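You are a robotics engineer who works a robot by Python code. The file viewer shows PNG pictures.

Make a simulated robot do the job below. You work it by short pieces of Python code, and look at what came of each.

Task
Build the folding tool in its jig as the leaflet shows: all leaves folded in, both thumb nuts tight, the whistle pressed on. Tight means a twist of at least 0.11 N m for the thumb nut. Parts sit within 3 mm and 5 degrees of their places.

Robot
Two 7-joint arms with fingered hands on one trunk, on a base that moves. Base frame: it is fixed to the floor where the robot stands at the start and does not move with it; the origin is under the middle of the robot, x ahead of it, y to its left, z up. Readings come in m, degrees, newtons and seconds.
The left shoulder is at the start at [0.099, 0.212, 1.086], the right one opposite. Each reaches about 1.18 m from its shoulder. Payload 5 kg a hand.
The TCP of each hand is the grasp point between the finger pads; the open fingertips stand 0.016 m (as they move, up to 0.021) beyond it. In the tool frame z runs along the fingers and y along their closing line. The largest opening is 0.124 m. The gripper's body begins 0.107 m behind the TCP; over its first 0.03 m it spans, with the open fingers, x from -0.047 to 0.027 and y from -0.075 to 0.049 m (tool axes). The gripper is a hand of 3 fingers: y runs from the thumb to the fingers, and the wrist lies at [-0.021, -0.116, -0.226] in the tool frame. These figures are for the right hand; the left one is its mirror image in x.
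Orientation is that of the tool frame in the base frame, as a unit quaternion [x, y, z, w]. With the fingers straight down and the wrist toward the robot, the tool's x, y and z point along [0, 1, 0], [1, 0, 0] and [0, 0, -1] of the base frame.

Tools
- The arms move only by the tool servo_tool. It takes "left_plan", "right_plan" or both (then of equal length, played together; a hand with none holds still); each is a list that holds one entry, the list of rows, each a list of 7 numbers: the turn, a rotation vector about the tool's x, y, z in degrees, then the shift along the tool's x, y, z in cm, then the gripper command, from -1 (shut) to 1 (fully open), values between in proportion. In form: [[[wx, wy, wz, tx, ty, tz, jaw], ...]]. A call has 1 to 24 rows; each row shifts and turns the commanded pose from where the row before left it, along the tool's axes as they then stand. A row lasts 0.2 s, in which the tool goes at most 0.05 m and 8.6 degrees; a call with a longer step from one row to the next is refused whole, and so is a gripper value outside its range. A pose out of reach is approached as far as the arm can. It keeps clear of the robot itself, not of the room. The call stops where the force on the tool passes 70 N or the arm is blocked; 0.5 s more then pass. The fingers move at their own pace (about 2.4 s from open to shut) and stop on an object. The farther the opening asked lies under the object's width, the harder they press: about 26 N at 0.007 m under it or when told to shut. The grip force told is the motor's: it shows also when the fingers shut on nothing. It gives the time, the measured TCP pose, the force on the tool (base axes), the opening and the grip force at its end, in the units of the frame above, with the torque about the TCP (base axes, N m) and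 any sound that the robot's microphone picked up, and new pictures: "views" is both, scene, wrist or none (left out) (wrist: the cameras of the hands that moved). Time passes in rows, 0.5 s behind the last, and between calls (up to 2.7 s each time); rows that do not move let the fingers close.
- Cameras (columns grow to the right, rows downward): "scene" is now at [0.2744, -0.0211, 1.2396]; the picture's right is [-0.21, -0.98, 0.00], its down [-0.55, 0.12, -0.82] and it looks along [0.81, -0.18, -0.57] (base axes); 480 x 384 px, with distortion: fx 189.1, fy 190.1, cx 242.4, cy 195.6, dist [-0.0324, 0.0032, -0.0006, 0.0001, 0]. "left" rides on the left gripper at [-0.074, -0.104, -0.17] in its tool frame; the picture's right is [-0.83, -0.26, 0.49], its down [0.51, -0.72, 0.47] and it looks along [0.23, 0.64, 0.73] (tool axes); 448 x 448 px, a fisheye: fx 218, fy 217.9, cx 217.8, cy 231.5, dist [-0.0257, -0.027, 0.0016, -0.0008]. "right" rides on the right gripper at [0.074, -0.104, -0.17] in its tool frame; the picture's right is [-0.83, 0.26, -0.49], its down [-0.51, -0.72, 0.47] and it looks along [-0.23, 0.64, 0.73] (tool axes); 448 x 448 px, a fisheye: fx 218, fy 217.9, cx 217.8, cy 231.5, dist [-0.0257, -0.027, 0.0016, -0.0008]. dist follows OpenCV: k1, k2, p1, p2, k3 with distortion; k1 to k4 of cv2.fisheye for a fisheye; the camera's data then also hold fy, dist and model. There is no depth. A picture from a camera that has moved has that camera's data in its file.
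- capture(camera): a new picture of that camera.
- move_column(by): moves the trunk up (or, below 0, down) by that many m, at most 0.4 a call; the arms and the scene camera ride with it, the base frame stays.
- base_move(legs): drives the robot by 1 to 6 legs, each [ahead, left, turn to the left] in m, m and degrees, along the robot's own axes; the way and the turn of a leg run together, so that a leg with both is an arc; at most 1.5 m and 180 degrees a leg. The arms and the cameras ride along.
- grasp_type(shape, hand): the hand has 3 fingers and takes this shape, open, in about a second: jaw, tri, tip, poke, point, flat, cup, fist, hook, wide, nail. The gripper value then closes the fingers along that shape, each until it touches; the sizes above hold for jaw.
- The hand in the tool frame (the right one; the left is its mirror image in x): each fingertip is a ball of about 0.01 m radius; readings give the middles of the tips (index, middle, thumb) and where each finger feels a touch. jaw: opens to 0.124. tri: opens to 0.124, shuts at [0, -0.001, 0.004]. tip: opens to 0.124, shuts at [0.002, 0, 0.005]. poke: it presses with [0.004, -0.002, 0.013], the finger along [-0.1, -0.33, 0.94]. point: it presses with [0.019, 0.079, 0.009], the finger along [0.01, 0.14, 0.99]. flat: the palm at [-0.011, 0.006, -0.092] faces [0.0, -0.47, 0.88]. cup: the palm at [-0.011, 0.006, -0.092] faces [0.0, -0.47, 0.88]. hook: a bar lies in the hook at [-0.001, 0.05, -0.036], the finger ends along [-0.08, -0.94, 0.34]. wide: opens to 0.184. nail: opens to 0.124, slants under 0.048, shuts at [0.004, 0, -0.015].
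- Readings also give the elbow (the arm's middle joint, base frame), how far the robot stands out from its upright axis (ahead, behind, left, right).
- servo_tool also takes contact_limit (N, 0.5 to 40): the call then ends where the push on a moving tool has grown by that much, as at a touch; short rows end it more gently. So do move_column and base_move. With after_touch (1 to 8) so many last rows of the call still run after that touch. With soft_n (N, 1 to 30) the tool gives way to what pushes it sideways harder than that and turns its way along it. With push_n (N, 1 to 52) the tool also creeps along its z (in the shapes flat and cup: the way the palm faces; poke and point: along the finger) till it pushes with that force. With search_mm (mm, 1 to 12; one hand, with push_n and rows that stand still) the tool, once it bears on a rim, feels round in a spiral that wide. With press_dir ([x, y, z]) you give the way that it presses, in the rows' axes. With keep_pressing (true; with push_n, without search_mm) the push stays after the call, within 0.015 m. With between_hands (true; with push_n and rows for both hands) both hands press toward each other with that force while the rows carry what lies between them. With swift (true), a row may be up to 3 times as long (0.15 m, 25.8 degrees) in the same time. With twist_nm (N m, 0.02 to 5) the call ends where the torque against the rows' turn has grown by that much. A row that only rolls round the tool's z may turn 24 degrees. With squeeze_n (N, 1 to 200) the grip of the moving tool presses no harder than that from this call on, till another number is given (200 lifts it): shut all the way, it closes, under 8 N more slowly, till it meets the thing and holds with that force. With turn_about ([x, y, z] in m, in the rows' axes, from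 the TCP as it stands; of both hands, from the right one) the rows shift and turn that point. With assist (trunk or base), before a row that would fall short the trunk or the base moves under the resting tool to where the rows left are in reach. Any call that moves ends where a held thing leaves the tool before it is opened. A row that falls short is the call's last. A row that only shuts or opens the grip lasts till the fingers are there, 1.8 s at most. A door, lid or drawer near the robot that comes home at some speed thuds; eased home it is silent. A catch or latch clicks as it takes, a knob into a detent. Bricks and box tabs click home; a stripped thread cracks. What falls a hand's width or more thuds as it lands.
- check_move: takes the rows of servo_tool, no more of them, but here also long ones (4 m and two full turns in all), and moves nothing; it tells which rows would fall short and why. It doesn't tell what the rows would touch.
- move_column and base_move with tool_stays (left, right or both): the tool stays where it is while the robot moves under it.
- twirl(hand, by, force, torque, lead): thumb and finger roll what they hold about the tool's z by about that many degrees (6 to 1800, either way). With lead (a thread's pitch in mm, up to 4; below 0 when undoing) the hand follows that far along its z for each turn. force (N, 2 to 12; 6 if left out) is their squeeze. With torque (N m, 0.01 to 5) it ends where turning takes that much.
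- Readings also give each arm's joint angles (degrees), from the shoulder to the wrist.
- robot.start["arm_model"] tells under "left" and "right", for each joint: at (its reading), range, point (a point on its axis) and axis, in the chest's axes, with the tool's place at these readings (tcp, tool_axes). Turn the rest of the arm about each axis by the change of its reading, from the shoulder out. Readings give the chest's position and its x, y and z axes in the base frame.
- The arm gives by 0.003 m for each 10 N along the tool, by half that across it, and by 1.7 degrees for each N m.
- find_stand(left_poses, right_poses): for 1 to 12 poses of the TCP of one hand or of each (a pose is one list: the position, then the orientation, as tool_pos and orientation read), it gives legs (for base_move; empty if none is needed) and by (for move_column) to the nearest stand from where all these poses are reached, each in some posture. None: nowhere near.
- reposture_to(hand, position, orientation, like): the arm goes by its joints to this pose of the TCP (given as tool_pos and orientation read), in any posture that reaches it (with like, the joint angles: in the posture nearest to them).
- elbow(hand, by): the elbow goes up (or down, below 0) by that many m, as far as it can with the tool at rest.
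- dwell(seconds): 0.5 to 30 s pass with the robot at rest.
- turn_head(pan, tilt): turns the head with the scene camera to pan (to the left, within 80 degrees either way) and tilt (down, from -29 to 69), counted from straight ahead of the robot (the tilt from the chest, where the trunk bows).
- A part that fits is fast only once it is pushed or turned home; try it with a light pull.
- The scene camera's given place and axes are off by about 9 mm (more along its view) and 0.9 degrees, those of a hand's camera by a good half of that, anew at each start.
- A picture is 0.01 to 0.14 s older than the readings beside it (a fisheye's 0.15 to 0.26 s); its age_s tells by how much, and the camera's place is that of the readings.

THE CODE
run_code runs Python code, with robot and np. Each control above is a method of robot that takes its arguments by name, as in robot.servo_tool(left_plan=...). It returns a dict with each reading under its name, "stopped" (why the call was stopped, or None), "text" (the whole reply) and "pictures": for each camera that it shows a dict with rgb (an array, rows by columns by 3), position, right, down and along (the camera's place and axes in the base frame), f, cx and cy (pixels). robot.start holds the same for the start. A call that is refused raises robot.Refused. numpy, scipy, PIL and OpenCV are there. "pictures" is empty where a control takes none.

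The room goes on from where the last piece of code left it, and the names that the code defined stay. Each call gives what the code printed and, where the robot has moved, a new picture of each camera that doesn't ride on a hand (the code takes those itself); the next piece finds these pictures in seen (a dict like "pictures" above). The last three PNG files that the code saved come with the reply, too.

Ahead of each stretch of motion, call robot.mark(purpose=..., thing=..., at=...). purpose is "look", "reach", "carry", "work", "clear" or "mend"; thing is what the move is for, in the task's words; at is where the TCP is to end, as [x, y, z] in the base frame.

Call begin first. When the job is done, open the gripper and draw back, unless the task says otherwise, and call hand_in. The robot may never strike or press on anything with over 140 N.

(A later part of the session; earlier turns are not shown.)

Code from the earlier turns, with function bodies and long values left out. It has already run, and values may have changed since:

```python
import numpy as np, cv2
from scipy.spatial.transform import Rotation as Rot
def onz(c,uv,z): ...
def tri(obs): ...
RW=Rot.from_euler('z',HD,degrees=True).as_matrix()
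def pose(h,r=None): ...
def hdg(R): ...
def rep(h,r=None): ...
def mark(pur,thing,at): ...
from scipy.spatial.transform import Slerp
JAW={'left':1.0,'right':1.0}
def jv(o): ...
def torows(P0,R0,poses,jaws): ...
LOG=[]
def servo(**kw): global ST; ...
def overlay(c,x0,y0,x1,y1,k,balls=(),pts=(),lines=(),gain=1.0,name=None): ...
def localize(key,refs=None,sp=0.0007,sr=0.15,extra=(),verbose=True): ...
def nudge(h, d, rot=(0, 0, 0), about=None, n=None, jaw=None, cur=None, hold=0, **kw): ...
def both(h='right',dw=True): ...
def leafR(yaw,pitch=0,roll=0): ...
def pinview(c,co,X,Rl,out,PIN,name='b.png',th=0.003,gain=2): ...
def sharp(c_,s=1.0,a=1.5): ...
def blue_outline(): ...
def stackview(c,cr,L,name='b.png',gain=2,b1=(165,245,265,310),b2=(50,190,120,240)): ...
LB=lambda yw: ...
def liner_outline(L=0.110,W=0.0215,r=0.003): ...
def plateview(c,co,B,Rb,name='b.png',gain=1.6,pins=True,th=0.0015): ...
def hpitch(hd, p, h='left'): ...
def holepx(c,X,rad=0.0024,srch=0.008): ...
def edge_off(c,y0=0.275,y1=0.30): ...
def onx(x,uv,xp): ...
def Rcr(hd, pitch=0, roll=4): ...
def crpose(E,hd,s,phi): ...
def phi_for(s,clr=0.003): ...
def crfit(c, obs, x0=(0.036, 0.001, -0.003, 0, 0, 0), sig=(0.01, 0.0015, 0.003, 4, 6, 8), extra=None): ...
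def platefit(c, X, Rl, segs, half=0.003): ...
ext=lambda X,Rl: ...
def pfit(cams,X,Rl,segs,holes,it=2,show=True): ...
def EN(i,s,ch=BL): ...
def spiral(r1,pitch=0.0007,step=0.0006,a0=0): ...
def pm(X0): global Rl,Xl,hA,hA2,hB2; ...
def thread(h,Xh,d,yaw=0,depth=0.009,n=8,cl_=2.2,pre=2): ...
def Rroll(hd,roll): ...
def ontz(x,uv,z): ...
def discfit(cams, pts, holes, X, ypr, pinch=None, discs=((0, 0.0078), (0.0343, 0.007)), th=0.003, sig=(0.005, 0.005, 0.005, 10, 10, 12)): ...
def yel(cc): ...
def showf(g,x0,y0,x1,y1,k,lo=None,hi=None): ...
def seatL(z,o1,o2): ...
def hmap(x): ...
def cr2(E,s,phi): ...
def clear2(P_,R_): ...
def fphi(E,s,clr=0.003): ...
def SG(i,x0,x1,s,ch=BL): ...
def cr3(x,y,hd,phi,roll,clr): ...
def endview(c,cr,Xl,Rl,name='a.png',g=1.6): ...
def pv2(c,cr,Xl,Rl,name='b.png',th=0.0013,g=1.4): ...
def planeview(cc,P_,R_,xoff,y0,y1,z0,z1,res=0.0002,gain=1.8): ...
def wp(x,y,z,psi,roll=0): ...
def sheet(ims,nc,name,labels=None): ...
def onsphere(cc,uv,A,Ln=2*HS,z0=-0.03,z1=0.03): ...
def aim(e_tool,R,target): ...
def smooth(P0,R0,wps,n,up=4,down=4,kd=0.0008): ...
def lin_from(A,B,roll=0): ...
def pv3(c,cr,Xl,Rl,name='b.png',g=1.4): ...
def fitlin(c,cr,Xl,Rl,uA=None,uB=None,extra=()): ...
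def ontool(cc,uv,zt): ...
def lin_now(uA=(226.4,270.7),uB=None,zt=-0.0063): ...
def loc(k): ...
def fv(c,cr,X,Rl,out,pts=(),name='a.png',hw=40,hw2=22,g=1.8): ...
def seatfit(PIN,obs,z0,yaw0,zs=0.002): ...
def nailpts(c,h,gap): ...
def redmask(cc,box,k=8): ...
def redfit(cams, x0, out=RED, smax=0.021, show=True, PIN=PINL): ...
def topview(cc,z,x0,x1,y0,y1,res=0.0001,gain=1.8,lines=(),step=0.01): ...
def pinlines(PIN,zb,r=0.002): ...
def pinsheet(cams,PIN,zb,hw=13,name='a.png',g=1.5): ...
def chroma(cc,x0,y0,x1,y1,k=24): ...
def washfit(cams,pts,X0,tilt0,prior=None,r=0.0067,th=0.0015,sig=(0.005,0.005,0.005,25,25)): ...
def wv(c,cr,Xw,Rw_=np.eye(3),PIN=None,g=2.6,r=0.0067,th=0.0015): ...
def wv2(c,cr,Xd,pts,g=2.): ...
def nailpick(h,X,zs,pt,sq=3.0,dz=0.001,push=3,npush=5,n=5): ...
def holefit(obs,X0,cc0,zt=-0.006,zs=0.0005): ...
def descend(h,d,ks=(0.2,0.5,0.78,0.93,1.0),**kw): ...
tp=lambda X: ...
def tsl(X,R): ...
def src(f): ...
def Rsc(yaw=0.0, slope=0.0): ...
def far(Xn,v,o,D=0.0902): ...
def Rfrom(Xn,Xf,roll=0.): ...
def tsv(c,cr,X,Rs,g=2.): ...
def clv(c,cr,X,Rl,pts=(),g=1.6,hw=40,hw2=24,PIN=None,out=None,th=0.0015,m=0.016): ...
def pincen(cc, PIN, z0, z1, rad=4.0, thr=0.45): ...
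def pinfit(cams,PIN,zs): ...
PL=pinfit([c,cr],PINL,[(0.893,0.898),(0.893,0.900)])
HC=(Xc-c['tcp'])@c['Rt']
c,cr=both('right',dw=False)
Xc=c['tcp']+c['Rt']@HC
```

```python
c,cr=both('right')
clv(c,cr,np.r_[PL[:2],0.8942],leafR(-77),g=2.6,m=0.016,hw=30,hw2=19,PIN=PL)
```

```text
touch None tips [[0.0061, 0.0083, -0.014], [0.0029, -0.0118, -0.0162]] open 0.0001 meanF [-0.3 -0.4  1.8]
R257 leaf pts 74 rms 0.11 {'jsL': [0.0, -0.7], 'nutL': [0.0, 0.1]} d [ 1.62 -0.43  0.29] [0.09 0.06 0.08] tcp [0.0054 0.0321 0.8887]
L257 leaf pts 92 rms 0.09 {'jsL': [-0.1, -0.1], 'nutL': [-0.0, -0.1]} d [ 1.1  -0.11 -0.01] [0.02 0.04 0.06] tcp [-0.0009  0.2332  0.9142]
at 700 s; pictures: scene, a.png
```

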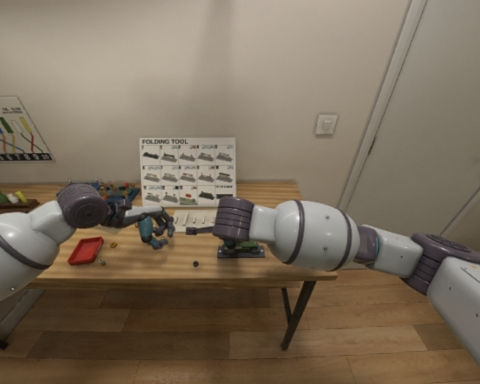

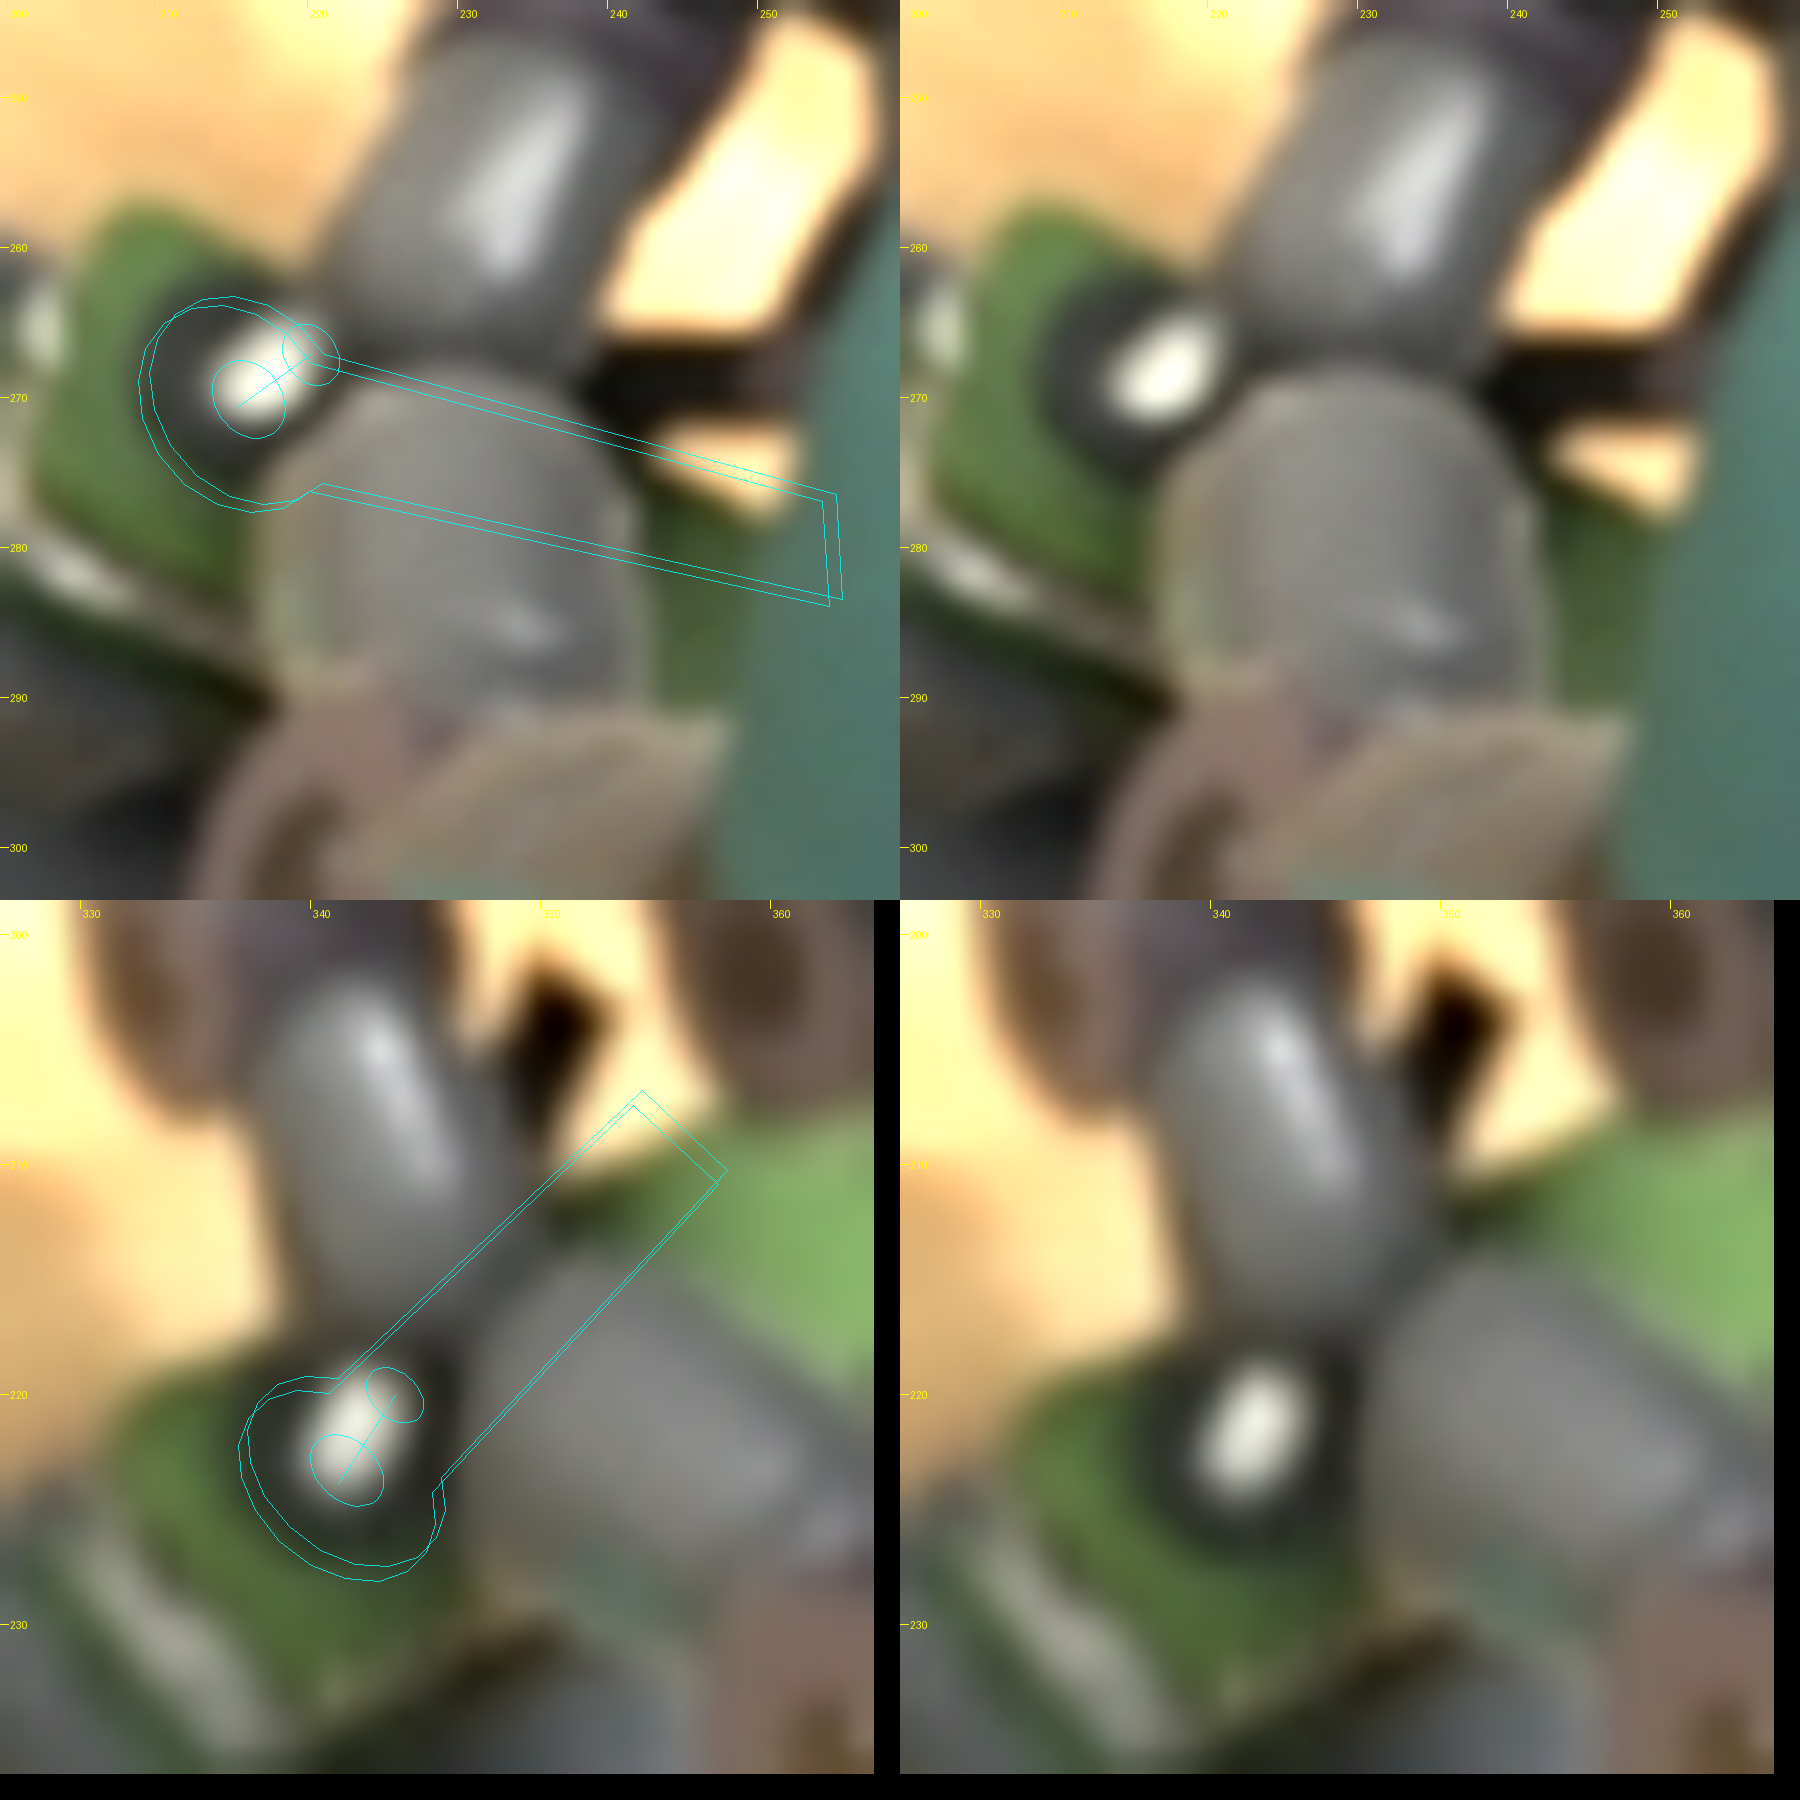

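```python
Xt=tri([(cr,(350.8,203.3)),(c,(255,269))]);print(Xt, onz(cr,(350.6,203.5),0.896))
v=onz(cr,(350.6,203.5),0.896)-PL;yawc=np.degrees(np.arctan2(v[1],v[0]));print(yawc,np.linalg.norm(v[:2]))
PLc=np.r_[PL[:2]+[0.0003,0],0.8942]
clv(c,cr,PLc,leafR(yawc),g=2.2,m=0.016,hw=34,hw2=19,PIN=PL)
```

```text
(array([0.0262, 0.0035, 0.8962]), [array([ 0. , -0.1]), array([-0.1,  0.1])]) [0.026  0.0042 0.896 ]
-62.46922234293831 0.046831349381397214
at 700 s; pictures: a.png
```

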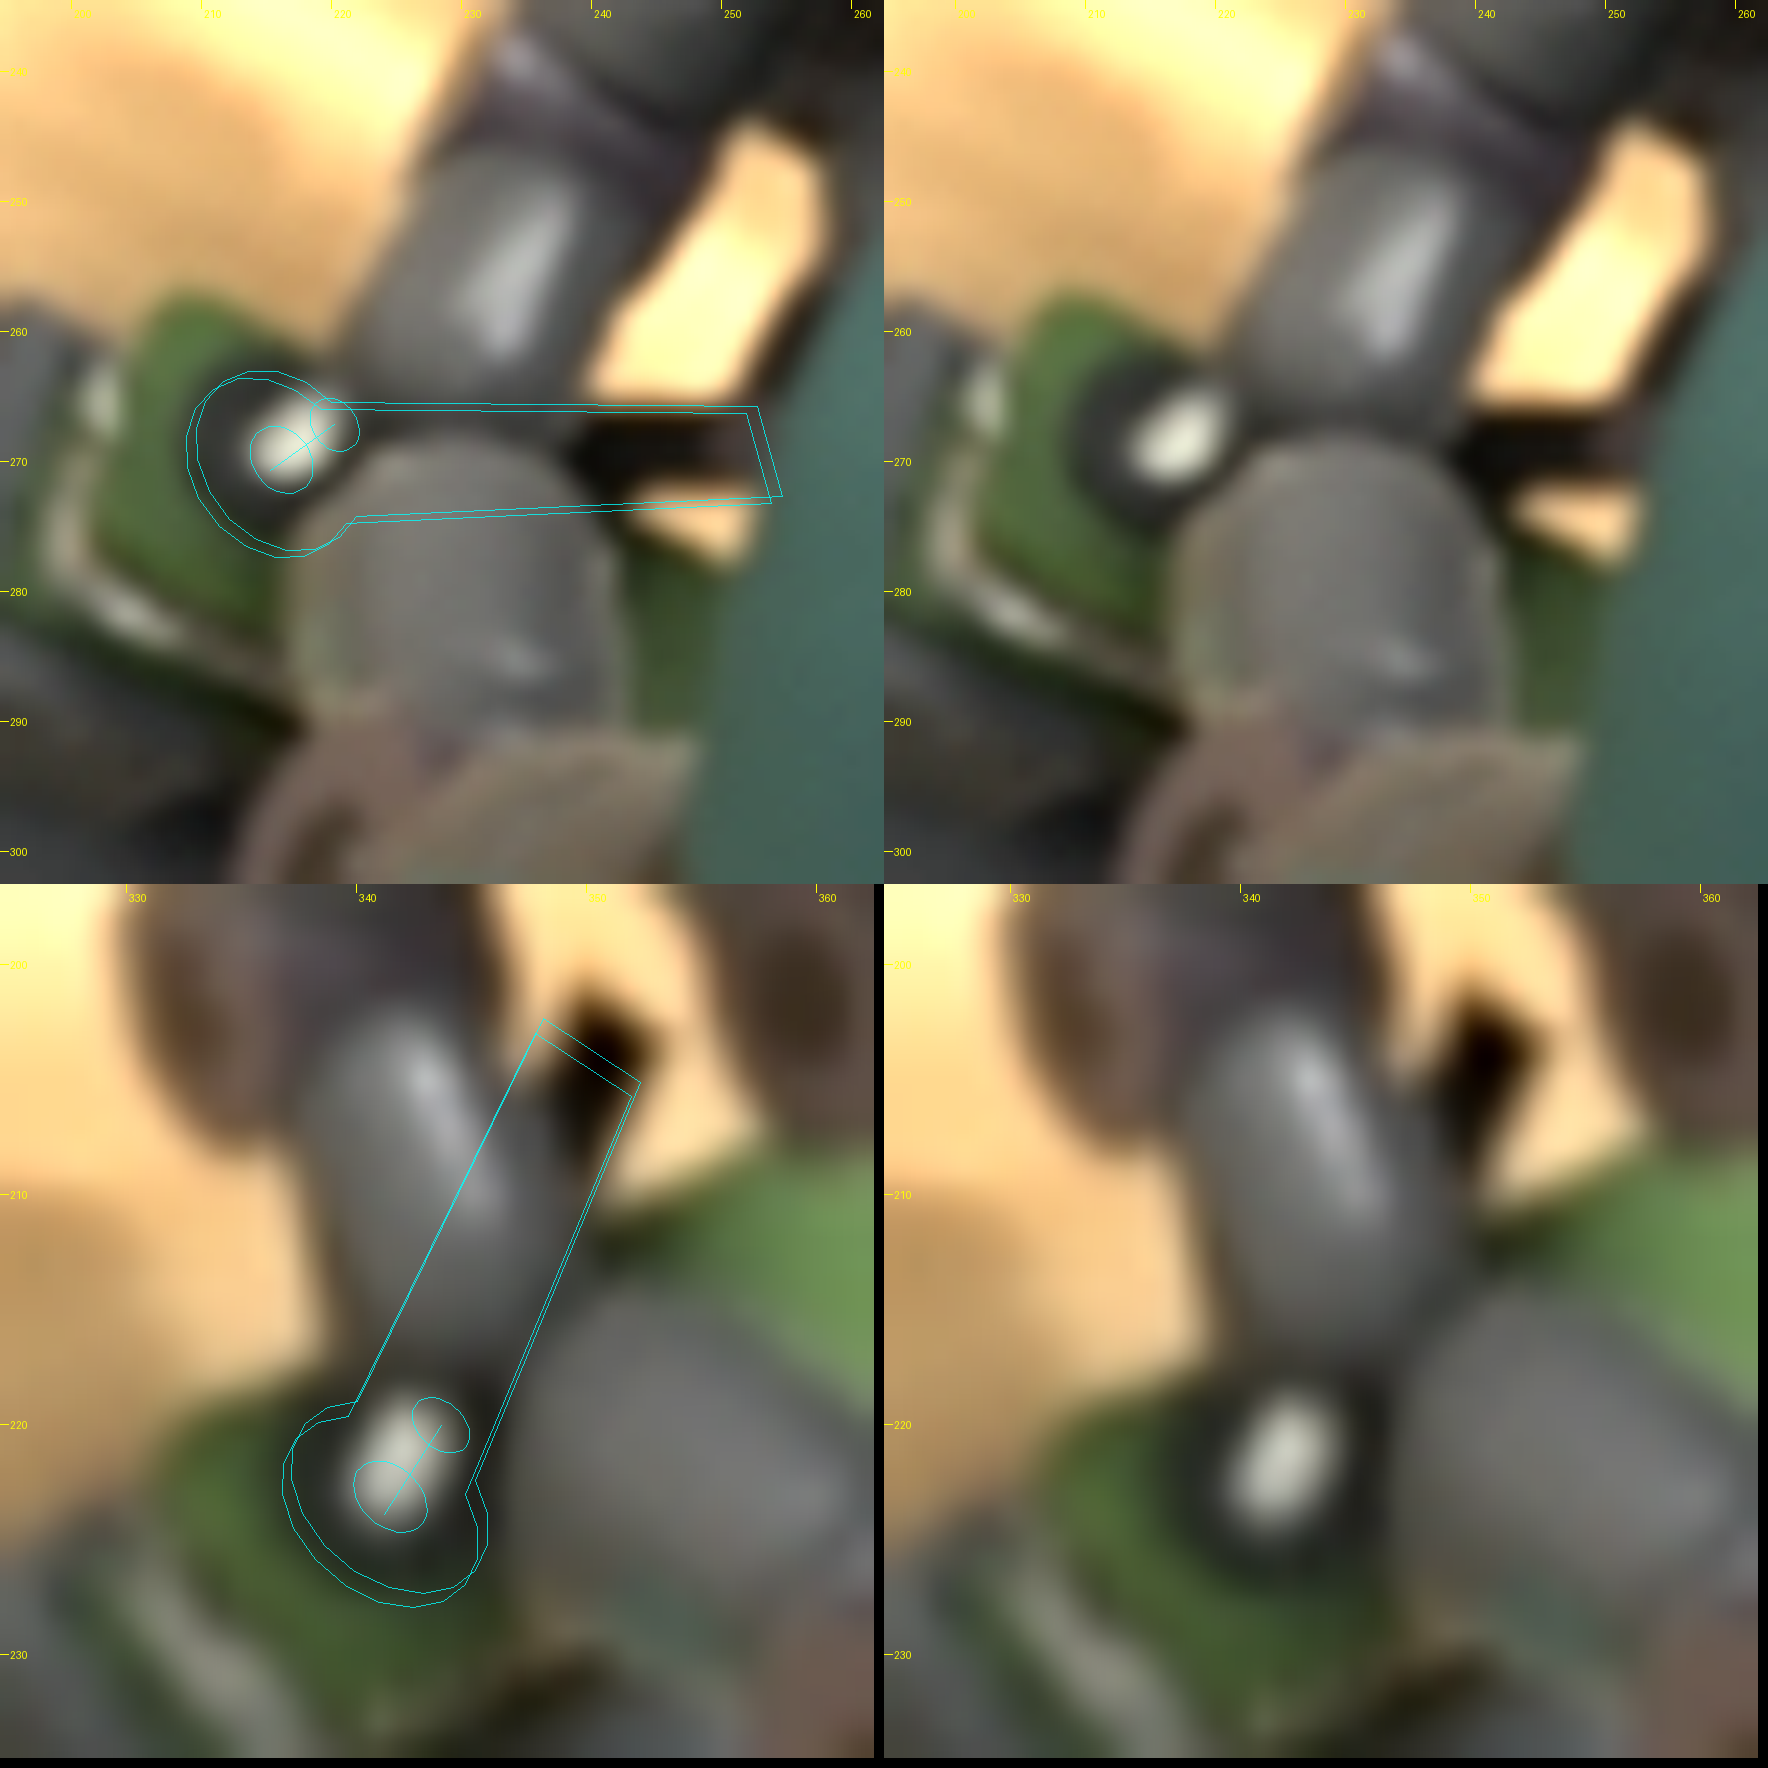

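```python
P0,R0=pose('right');off=P0-c['tcp']
def cst(yaw,r,hd,z,side=0.):
    R=Rroll(hd,1.5);a=np.radians(yaw);G=np.r_[PLc[:2]+r*np.array([np.cos(a),np.sin(a)])+side*np.array([-np.sin(a),np.cos(a)]),0]
    Pp=G-R@np.array([0.0035,-0.0017,-0.0047]);Pp[2]=z;return Pp,R
P1,R1=cst(-63,0.040,16,0.8892);print(P1)
mark('mend','black clip',P1+off)
JC=jv(0.012);JAW['right']=JC
sl=Slerp([0,1],Rot.from_matrix([R0,R1]));d=P1+off-P0
ps=[(P0+[0,0,0.002],R0),(P0+[0,0,0.005],R0)]+[(P0+d*[k,k,0]+[0,0,z],sl(k).as_matrix()) for k,z in((0.1,0.007),(0.35,0.0075),(0.65,0.0075),(0.9,0.007),(1,0.005))]+[(P1+off+[0,0,0.002],R1),(P1+off,R1)]
r=servo(right_plan=[torows(P0,R0,ps,[-1.,-1.]+[JC]*7)],contact_limit=3);rep('right')
c,cr=both('right')
clv(c,cr,PLc,leafR(-63),g=2.2,m=0.028,hw=34,hw2=22,PIN=PL,pts=nailpts(c,'right',0.017))
```

```text
[0.0255 0.0073 0.8892]
right t 702.4 P [0.025  0.0082 0.8898] hd 16.0 z [ 0.018  0.009 -1.   ] F [-0.1 -0.1 -0.4] M [-0.031  0.052  0.01 ] open 0.0132 g 0.1 q [91.3, 36.5, -74.9, 119.2, 37.1, -80.6, 62.5] stop None
touch None tips [[0.0048, 0.0173, -0.0142], [0.0014, -0.0173, -0.017]] open 0.0132 meanF [0.  0.1 0.1]
R258 leaf pts 73 rms 0.11 {'jsL': [0.1, -0.4], 'nutL': [-0.1, -0.0]} d [0.84 0.4  0.25] [ 0.01  0.1  -0.  ] tcp [0.0254 0.0083 0.8893]
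L258 leaf pts 92 rms 0.09 {'jsL': [-0.2, -0.1], 'nutL': [0.0, -0.1]} d [ 1.05 -0.12 -0.17] [0.03 0.04 0.07] tcp [-0.0008  0.2333  0.9139]
at 703 s; pictures: scene, a.png
```

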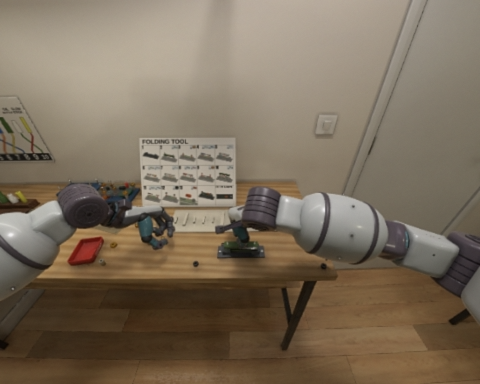

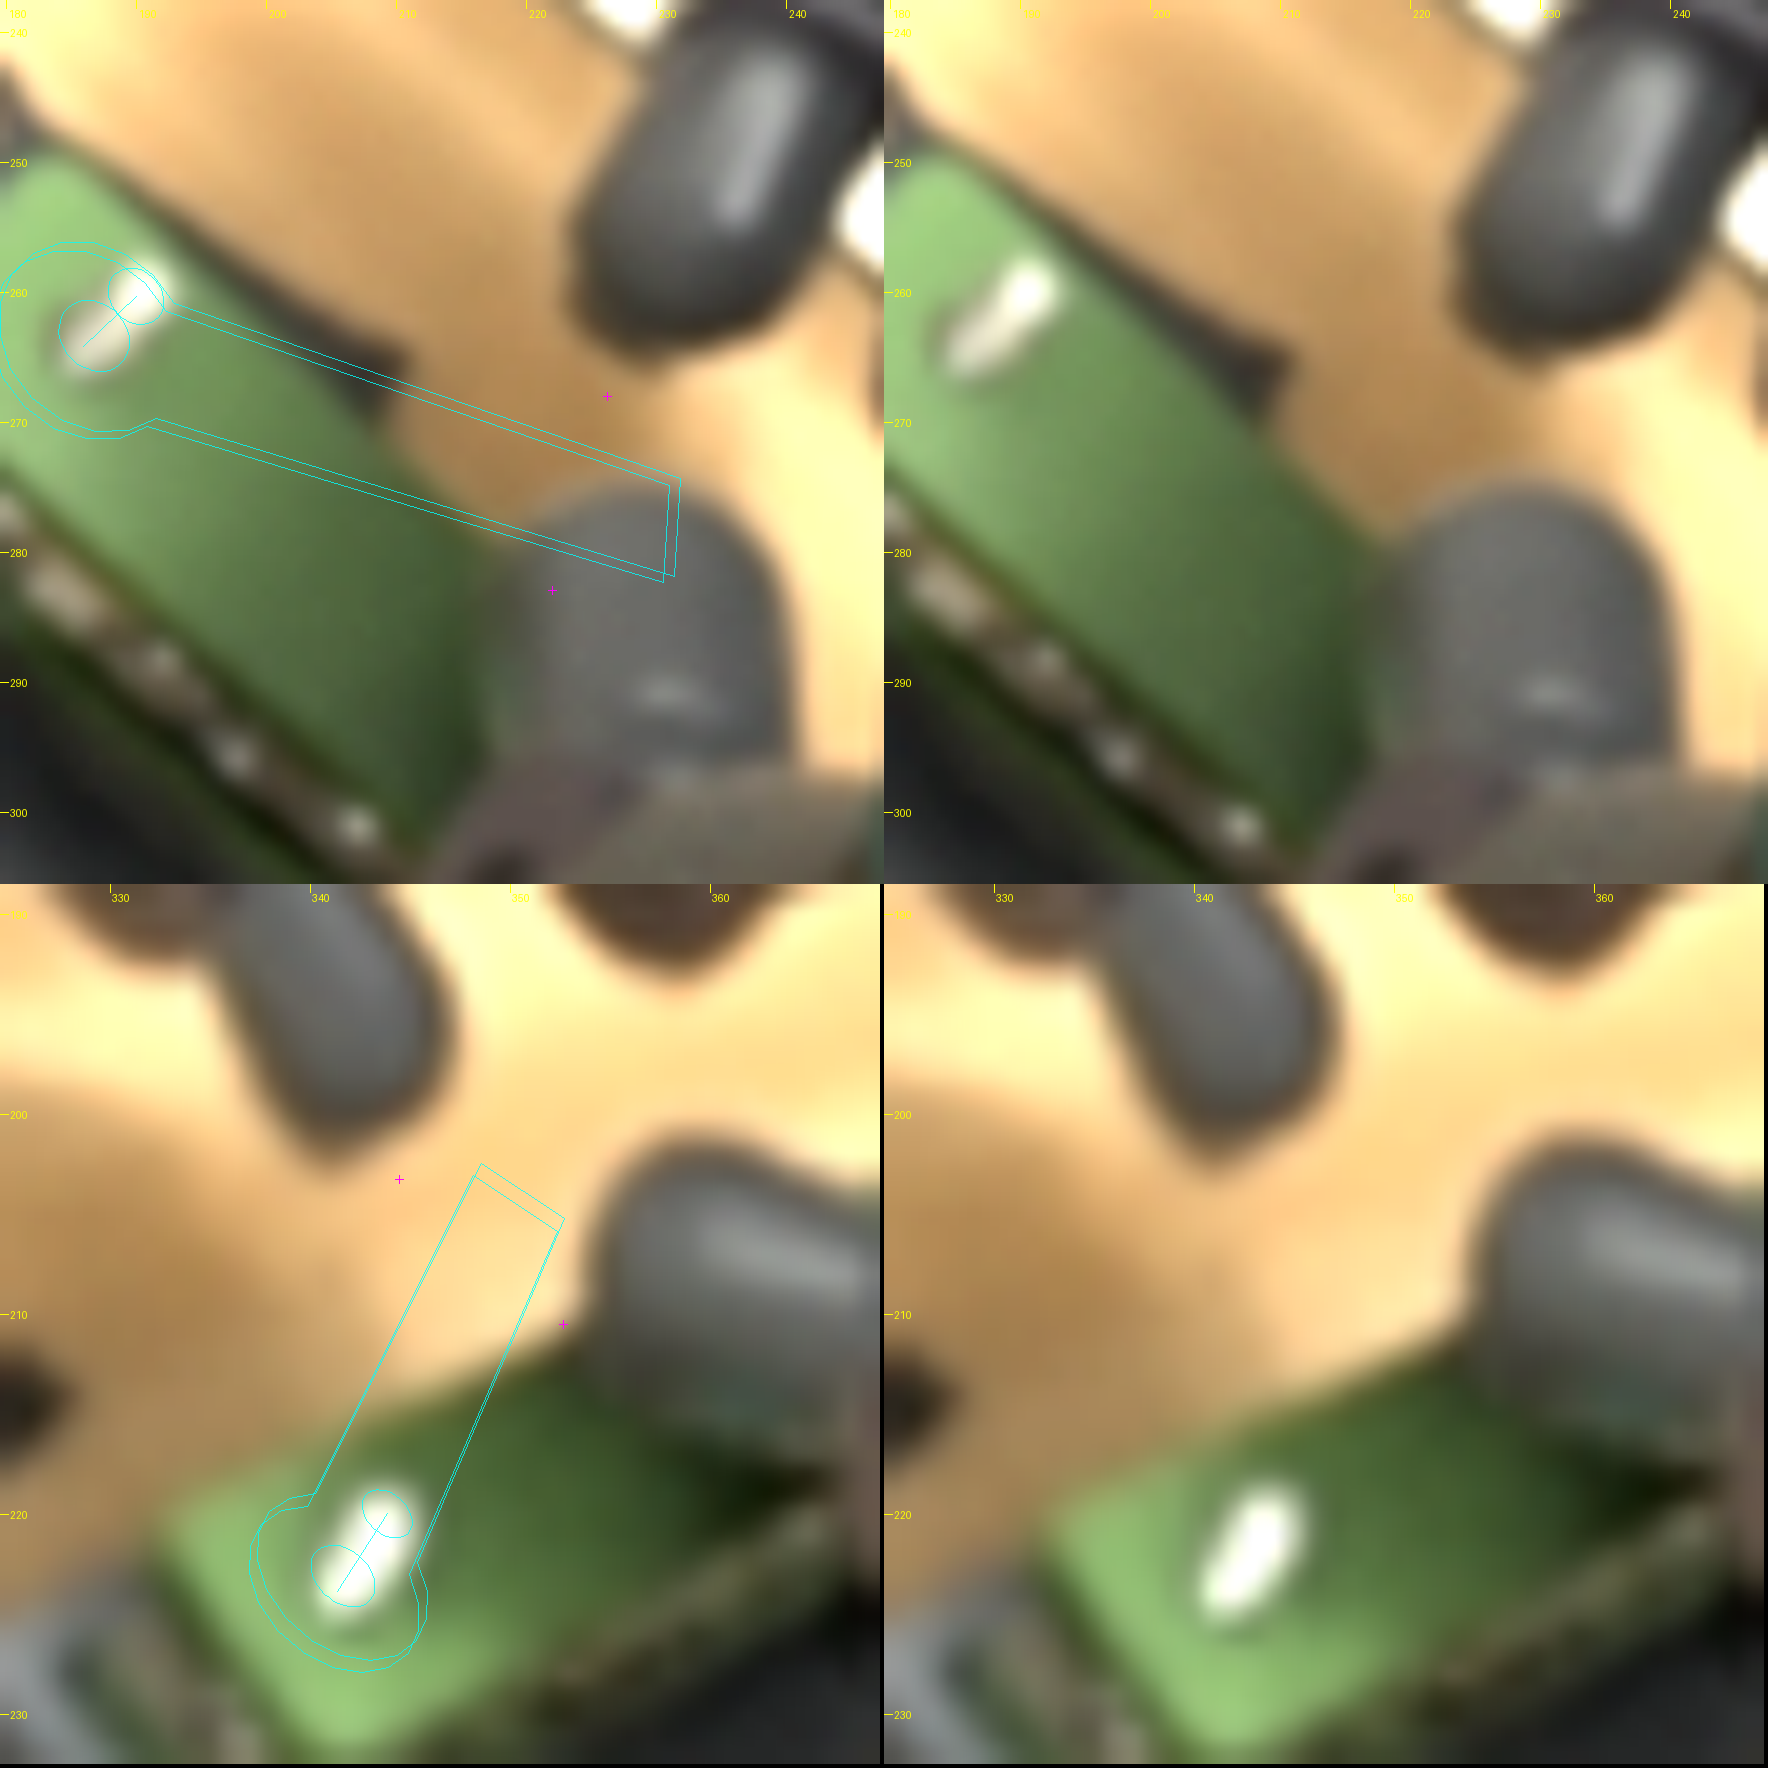

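```python
print(LOG[-1][1].get('text','')[-500:])
sheet([overlay(cr,270,160,400,270,7,gain=1.5),overlay(c,130,190,260,300,7,gain=1.5)],2,'a.png')
sheet([topview(cr,0.851,0.0,0.10,0.0,0.13,res=0.00015,gain=1.4),topview(c,0.851,0.0,0.10,0.0,0.13,res=0.00015,gain=1.4)],2,'b.png')
```

```text
42, -0.0569], [0.0014, -0.0173, -0.017]]
right_joint angles: [91.3, 36.5, -74.9, 119.2, 37.1, -80.6, 62.5]
right_elbow: [0.2646, -0.3409, 1.0554]
right joints allow a turn about the tool's z of: [100.0, -230.0]
trunk travel left (down, up): [-0.424, 0.14]
robot x, y, heading: [0.0301, 0.2585, -21.5]
stands out: [0.738, 0.262, 0.723, 0.552]
chest position: [0.0821, 0.2364, 1.2383]
chest axes: [[0.8214, -0.3247, -0.4689], [0.3677, 0.93, 0.0], [0.4361, -0.1724, 0.8832]]
head pan, tilt: [-0.1, 36.0]
at 703 s; pictures: a.png, b.png
```

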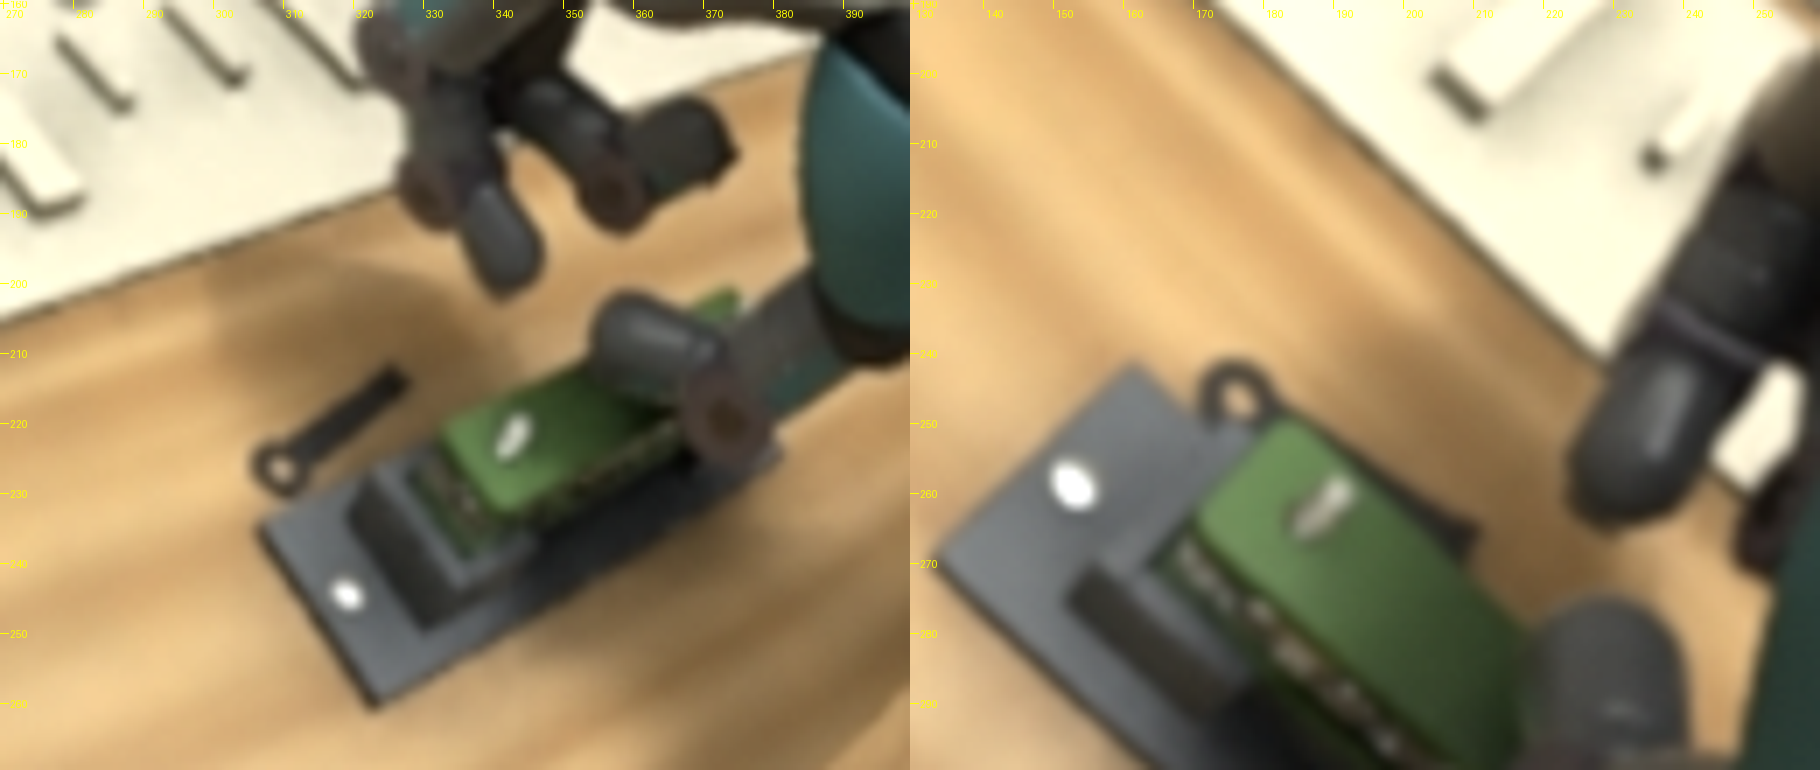

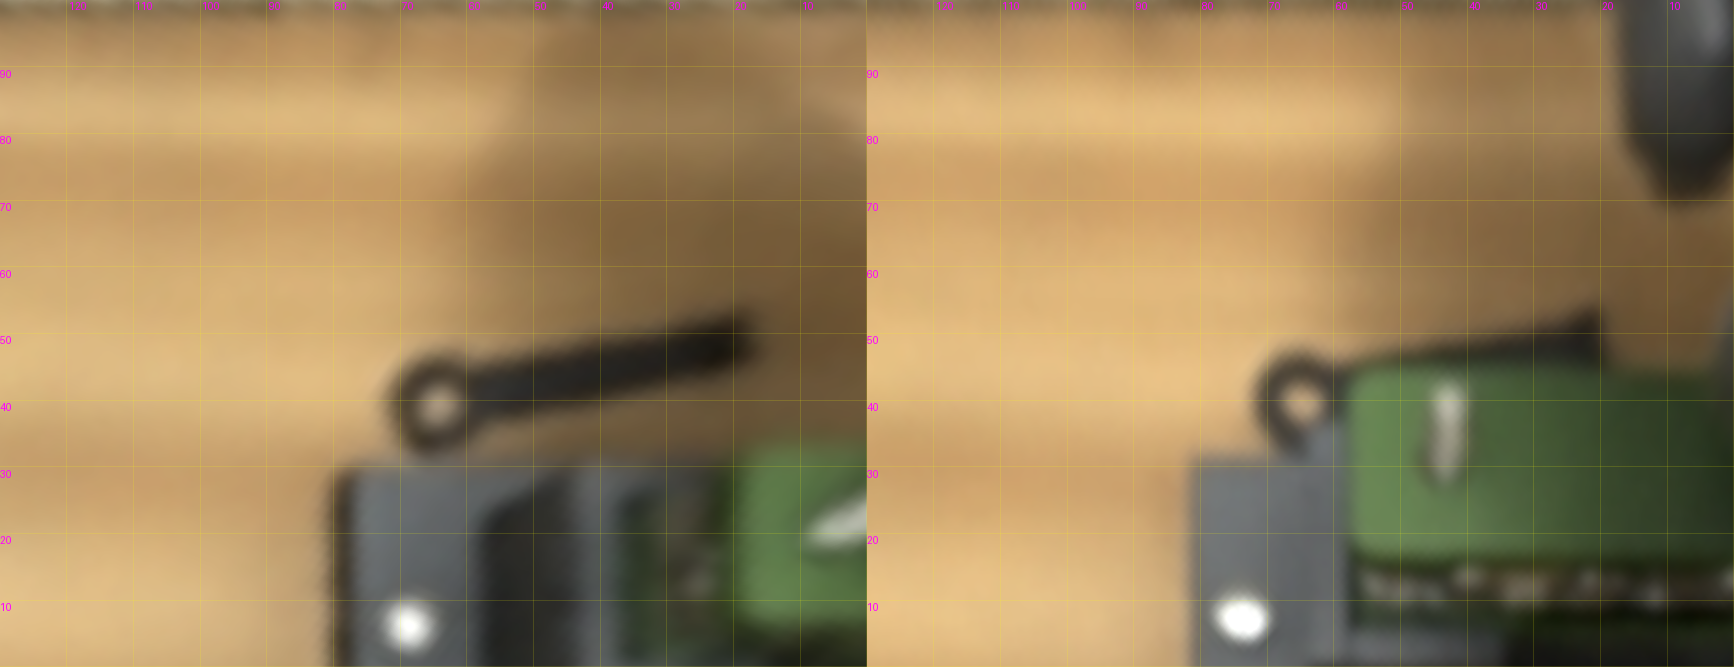

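```python
for i,(kw,r) in enumerate(LOG):
    if 225<i<286:
        for h in('left','right'):
            if h+'_plan' in kw:
                Pp,Rr=pose(h,r)
                print(i,h[0],r['t'],Pp.round(4),round(hdg(Rr)),Rr[:,2].round(2),{k:v for k,v in kw.items() if 'plan' not in k},len(kw[h+'_plan'][0]),r[h+'_opening'],r[h+'_gripper_force'],(np.array(r[h+'_contact_force'])@RW).round(1),r.get(h+'_touch'))
l0=localize('L245',verbose=False)
sheet([overlay(cr,298,205,333,235,26,gain=2.2),overlay(l0,210,165,245,198,24,gain=1.6)],2,'a.png')
```

```text
226 r 529.1 [0.0014 0.0114 0.8885] -5 [-0. -0. -1.] {} 6 0.0102 0.1 [0.1 0.6 0. ] None
227 r 530.9 [0.0059 0.0112 0.8831] -5 [-0. -0. -1.] {'contact_limit': 1.8} 4 0.0104 0.1 [-0.2  0.6 -0.6] None
228 r 532.0 [0.0059 0.0112 0.8831] -5 [-0. -0. -1.] {'squeeze_n': 1.6} 1 0.0 1.5 [-0.6  0.1  0.2] None
229 r 533.7 [0.0054 0.0115 0.8837] -5 [-0. -0. -1.] {} 3 0.0087 0.1 [-0.2 -0.6  0.4] None
230 r 535.2 [0.005  0.0107 0.8795] -5 [-0. -0. -1.] {'push_n': 2.5} 5 0.0095 0.0 [0.7 0.5 2. ] [[-0.0006, 0.008, -0.006], None, [0.0029, -0.0083, -0.007]]
231 r 536.8 [0.0049 0.0117 0.8797] -5 [-0. -0. -1.] {'push_n': 1.5, 'squeeze_n': 1.8} 1 0.0069 0.0 [0.2 1.2 0.2] None
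232 r 538.9 [0.0038 0.0108 0.8803] -5 [ 0.1   0.01 -0.99] {} 7 0.0 2.1 [ 0.7 -2.4  3.6] None
233 r 540.7 [0.0038 0.0106 0.8811] -5 [ 0.1   0.01 -0.99] {} 4 0.0 1.5 [-0.5 -0.6  0.8] [[0.0006, 0.0046, -0.0068], None, [0.0004, -0.0007, -0.0065]]
234 r 543.0 [0.0014 0.0117 0.8934] -5 [ 0.1   0.01 -0.99] {} 4 0.0102 0.0 [-0.9  0.2  0.3] None
235 r 546.2 [ 0.1932 -0.1907  0.8677] 48 [ 0. -0. -1.] {} 14 0.0149 0.0 [-0.   0.3  1.2] None
236 r 548.1 [ 0.1897 -0.1912  0.8522] 48 [ 0. -0. -1.] {'contact_limit': 3} 5 0.0149 0.0 [ 0.9 -0.1 -0.8] None
237 r 549.1 [ 0.1904 -0.1907  0.8503] 48 [ 0.  0. -1.] {'push_n': 3} 4 0.0153 0.0 [ 1.6 -0.   3.9] [[0.0103, 0.0125, -0.0049], None, None]
238 r 551.0 [ 0.1901 -0.1905  0.8505] 48 [ 0.  0. -1.] {'push_n': 3, 'squeeze_n': 3.5} 4 0.0062 3.6 [-0.2  0.2  3.5] [[0.0075, 0.0058, -0.0051], None, [0.003, -0.0079, -0.0056]]
239 r 555.0 [0.0054 0.0424 0.8978] 15 [-0.   -0.01 -1.  ] {} 18 0.0048 2.9 [ 0.2 -0.3  0.4] [[0.0034, 0.0061, -0.0054], None, [0.0043, -0.0071, -0.0064]]
240 r 557.4 [0.0089 0.0425 0.8975] 16 [-0.   -0.01 -1.  ] {'contact_limit': 1.5} 8 0.0031 3.3 [ 0.4 -0.   0.7] None
241 r 562.2 [0.0416 0.0487 0.858 ] 88 [-0.38  0.   -0.92] {} 19 0.0157 0.1 [ 0.3 -0.5  0.2] None
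242 r 564.2 [0.0375 0.0502 0.8495] 88 [-0.38  0.   -0.92] {'contact_limit': 3} 5 0.0157 0.0 [ 0.3 -0.4  0.3] None
243 r 565.6 [0.0358 0.0494 0.8452] 88 [-0.38  0.   -0.92] {'push_n': 3} 6 0.0166 0.0 [ 1.1 -1.2  4.3] [None, None, [-0.0008, -0.0119, -0.0065]]
244 r 566.5 [0.0369 0.0513 0.8448] 88 [-0.38  0.01 -0.92] {'squeeze_n': 2.5} 1 0.004 2.4 [4.9 0.6 6.1] [[0.0059, 0.006, -0.0045], None, [0.0008, -0.0057, -0.0056]]
245 r 568.2 [0.039  0.049  0.8493] 88 [-0.38  0.01 -0.92] {} 21 0.0001 2.4 [-0.2  0.5  0.8] None
246 r 570.4 [0.0316 0.0352 0.853 ] 88 [-0.64 -0.   -0.77] {'contact_limit': 4} 6 0.0166 0.2 [-0.1 -0.5 -0.2] None
247 r 572.8 [0.0311 0.0363 0.8471] 88 [-0.64 -0.   -0.77] {'contact_limit': 1.5} 7 0.0166 0.1 [ 0.2 -0.3  1.8] [[-0.0021, 0.0166, -0.007], None, None]
248 r 574.9 [0.0517 0.0354 0.8471] 88 [-0.64  0.   -0.77] {} 7 0.016 0.0 [-0.5  0.7  0.7] [[-0.0021, 0.022, -0.0055], None, None]
249 r 577.5 [0.0485 0.0513 0.8519] 90 [-0. -0. -1.] {} 9 0.0177 0.0 [-0.8  0.6 -0.1] None
250 r 579.1 [0.0463 0.051  0.8465] 90 [-0. -0. -1.] {'contact_limit': 3} 3 0.0177 0.2 [ 0.9 -0.1  0.3] None
251 r 581.4 [0.0473 0.0497 0.8436] 90 [-0. -0. -1.] {'push_n': 3, 'squeeze_n': 3.0} 6 0.0008 2.5 [-0.2  0.2  3. ] [[0.0081, 0.0059, -0.0073], None, [0.0033, -0.007, -0.0074]]
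252 r 582.7 [0.0459 0.0497 0.8487] 90 [-0.    0.05 -1.  ] {} 4 0.0158 0.0 [0.2 0.4 0.1] None
253 r 585.3 [0.0472 0.0482 0.8449] 90 [-0.    0.05 -1.  ] {'push_n': 3.5} 8 0.0162 0.0 [ 0.3 -0.2  3.9] [None, None, [0.0031, -0.0191, -0.0057]]
254 r 586.4 [0.0473 0.0484 0.8444] 90 [-0.    0.05 -1.  ] {'push_n': 3.5, 'squeeze_n': 3.2} 1 0.0065 3.6 [-0.2  0.3  1.2] [[0.0067, 0.0059, -0.005], None, [0.0046, -0.0089, -0.0061]]
255 r 590.8 [0.0052 0.0401 0.907 ] 10 [ 0.06  0.01 -1.  ] {} 20 0.0051 2.6 [-0.4 -0.1  0.5] [[0.0046, 0.0066, -0.0047], None, [0.0045, -0.0076, -0.0058]]
256 r 592.5 [0.0056 0.0429 0.8988] 10 [ 0.06  0.   -1.  ] {} 5 0.0051 3.3 [ 0.1 -0.1  0.6] [[0.005, 0.0051, -0.0045], None, [0.0058, -0.0075, -0.0058]]
257 r 593.6 [0.0074 0.0404 0.8995] 10 [ 0.06  0.01 -1.  ] {} 2 0.0051 3.2 [ 0.2 -0.8 -0.2] [[0.0051, 0.0063, -0.005], None, [0.0049, -0.0081, -0.0062]]
258 r 595.5 [0.0059 0.0381 0.897 ] 10 [ 0.06  0.01 -1.  ] {} 4 0.0 2.7 [-0.2 -0.1 -0.2] None
259 r 599.8 [ 0.1651 -0.2276  0.8655] 45 [ 0.02  0.02 -1.  ] {} 17 0.0154 0.1 [ 0.2  0.2 -0.1] None
260 r 601.8 [ 0.1652 -0.2308  0.8527] 45 [ 0.02  0.02 -1.  ] {'contact_limit': 3} 5 0.0155 0.0 [0.2 0.1 1.4] [None, None, [-0.0024, -0.0377, -0.012]]
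261 r 603.0 [ 0.165  -0.2308  0.853 ] 45 [ 0.02  0.01 -1.  ] {'push_n': 3.5} 5 0.0162 0.0 [0.5 0.9 3.6] [None, None, [-0.0025, -0.038, -0.0108]]
262 r 604.7 [ 0.1757 -0.2182  0.8515] 45 [ 0.02  0.02 -1.  ] {} 7 0.0171 0.0 [ 0.3 -0.5  1.8] [None, None, [0.0016, -0.0204, -0.0055]]
263 r 607.1 [ 0.1914 -0.1976  0.8516] 50 [ 0.01  0.02 -1.  ] {'push_n': 2} 7 0.0164 0.0 [-0.7 -0.5  0.7] [None, None, [0.0033, -0.0193, -0.0048]]
264 r 608.5 [ 0.18   -0.2106  0.8553] 50 [ 0.01  0.02 -1.  ] {} 5 0.0171 0.0 [-0.4  0.4  0.5] None
265 r 610.1 [ 0.1799 -0.2146  0.8504] 46 [ 0.02  0.03 -1.  ] {} 4 0.0171 0.2 [ 1.   0.4 -0.1] None
266 r 611.4 [ 0.1797 -0.2146  0.8502] 46 [ 0.02  0.03 -1.  ] {'push_n': 3.5} 5 0.0165 0.0 [-1.5  0.2  4.9] [[0.0105, 0.0122, -0.0046], None, [0.0029, -0.0193, -0.0058]]
267 r 612.1 [ 0.1796 -0.2143  0.8491] 46 [ 0.02  0.03 -1.  ] {'push_n': 3.5, 'squeeze_n': 3.0} 1 0.0065 0.0 [-0.1  0.4  3.7] [[0.0111, 0.0048, -0.0056], None, [0.0031, -0.0141, -0.0061]]
268 r 616.0 [ 0.0075 -0.0504  0.9069] 12 [ 0.03  0.01 -1.  ] {} 17 0.0 2.7 [0.2 0.9 0.5] None
269 r 619.5 [ 0.1748 -0.2078  0.8693] 46 [ 0.01  0.01 -1.  ] {} 13 0.0159 0.0 [0.1 0.9 0.1] None
270 r 622.0 [ 0.1705 -0.2033  0.8556] 73 [ 0.    0.03 -1.  ] {} 7 0.0159 0.2 [ 0.7 -0.5  0.1] None
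271 r 623.4 [ 0.1684 -0.203   0.8513] 73 [ 0.    0.03 -1.  ] {} 3 0.0159 0.1 [0.3 0.  0.2] None
272 r 624.6 [ 0.1687 -0.2039  0.85  ] 73 [ 0.    0.03 -1.  ] {'push_n': 3.2} 5 0.0169 0.1 [-0.5  0.1  1.7] [[0.0093, 0.0123, -0.0044], None, [0.0035, -0.0193, -0.006]]
273 r 625.3 [ 0.169  -0.204   0.8499] 73 [ 0.01  0.03 -1.  ] {'push_n': 3.2, 'squeeze_n': 3.0} 1 0.0073 3.1 [0.6 0.  4.7] [[0.0071, 0.0074, -0.0049], None, [0.0024, -0.0091, -0.0063]]
274 r 630.1 [ 0.0065 -0.0483  0.9057] 12 [ 0.02  0.01 -1.  ] {} 19 0.0069 2.4 [ 1.1 -0.4 -0.3] [[0.0053, 0.0068, -0.006], None, [0.0035, -0.0081, -0.0055]]
275 r 631.8 [ 0.0079 -0.0468  0.8997] 12 [ 0.03  0.   -1.  ] {} 5 0.0069 3.3 [ 0.3 -0.6 -0.8] [[0.0042, 0.0065, -0.0064], None, [0.0024, -0.0092, -0.0056]]
276 r 632.7 [ 0.0059 -0.0474  0.8976] 12 [ 0.03  0.   -1.  ] {} 1 0.0069 3.0 [ 0.4 -0.7 -0.1] [[0.0045, 0.0056, -0.0062], None, [0.0034, -0.0076, -0.0056]]
277 r 634.1 [ 0.0059 -0.0474  0.8976] 12 [ 0.03  0.   -1.  ] {'squeeze_n': 1.0} 2 0.0059 0.9 [-0.3 -0.6  0.8] [[0.0035, 0.0045, -0.005], None, [0.0018, -0.008, -0.0063]]
278 r 634.6 [ 0.0051 -0.0467  0.8984] 12 [ 0.03  0.   -1.  ] {} 1 0.0058 0.7 [ 0.4 -1.1  0.7] [[0.003, 0.004, -0.0046], None, [0.0015, -0.0082, -0.0062]]
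279 r 635.7 [ 0.0058 -0.0464  0.8985] 12 [ 0.03  0.   -1.  ] {} 1 0.0056 1.0 [ 1.1 -0.2  0.5] [[0.0045, 0.0056, -0.0048], None, [0.0028, -0.0074, -0.0068]]
280 r 637.4 [ 0.0058 -0.0464  0.8985] 12 [ 0.03  0.   -1.  ] {} 1 0.0131 0.1 [-0.6 -0.4  1. ] None
281 r 640.0 [ 0.0138 -0.0462  0.8939] 12 [ 0.03  0.   -1.  ] {'contact_limit': 1.8} 9 0.0149 0.0 [-0.5 -0.7  0. ] None
282 r 644.5 [ 0.1395 -0.117   0.8719] 89 [ 0.    0.02 -1.  ] {} 18 0.0233 0.1 [0.8 0.2 0.4] None
283 r 646.4 [ 0.1375 -0.1138  0.8561] 89 [ 0.    0.02 -1.  ] {'contact_limit': 2.5} 5 0.0233 0.1 [ 0.1 -0.4  0.7] None
284 r 647.5 [ 0.1377 -0.1138  0.8563] 89 [ 0.    0.02 -1.  ] {'squeeze_n': 4.0} 1 0.0149 3.9 [ 0.2 -0.7  1.4] [[0.0021, 0.0102, -0.0081], None, [-0.0003, -0.0119, -0.0085]]
285 r 649.2 [ 0.1374 -0.1157  0.8684] 89 [ 0.    0.02 -1.  ] {} 4 0.0148 4.5 [ 0.4 -0.5 -0.1] [[0.0013, 0.0103, -0.0071], None, [-0.0006, -0.0122, -0.007]]
at 703 s; pictures: a.png
```

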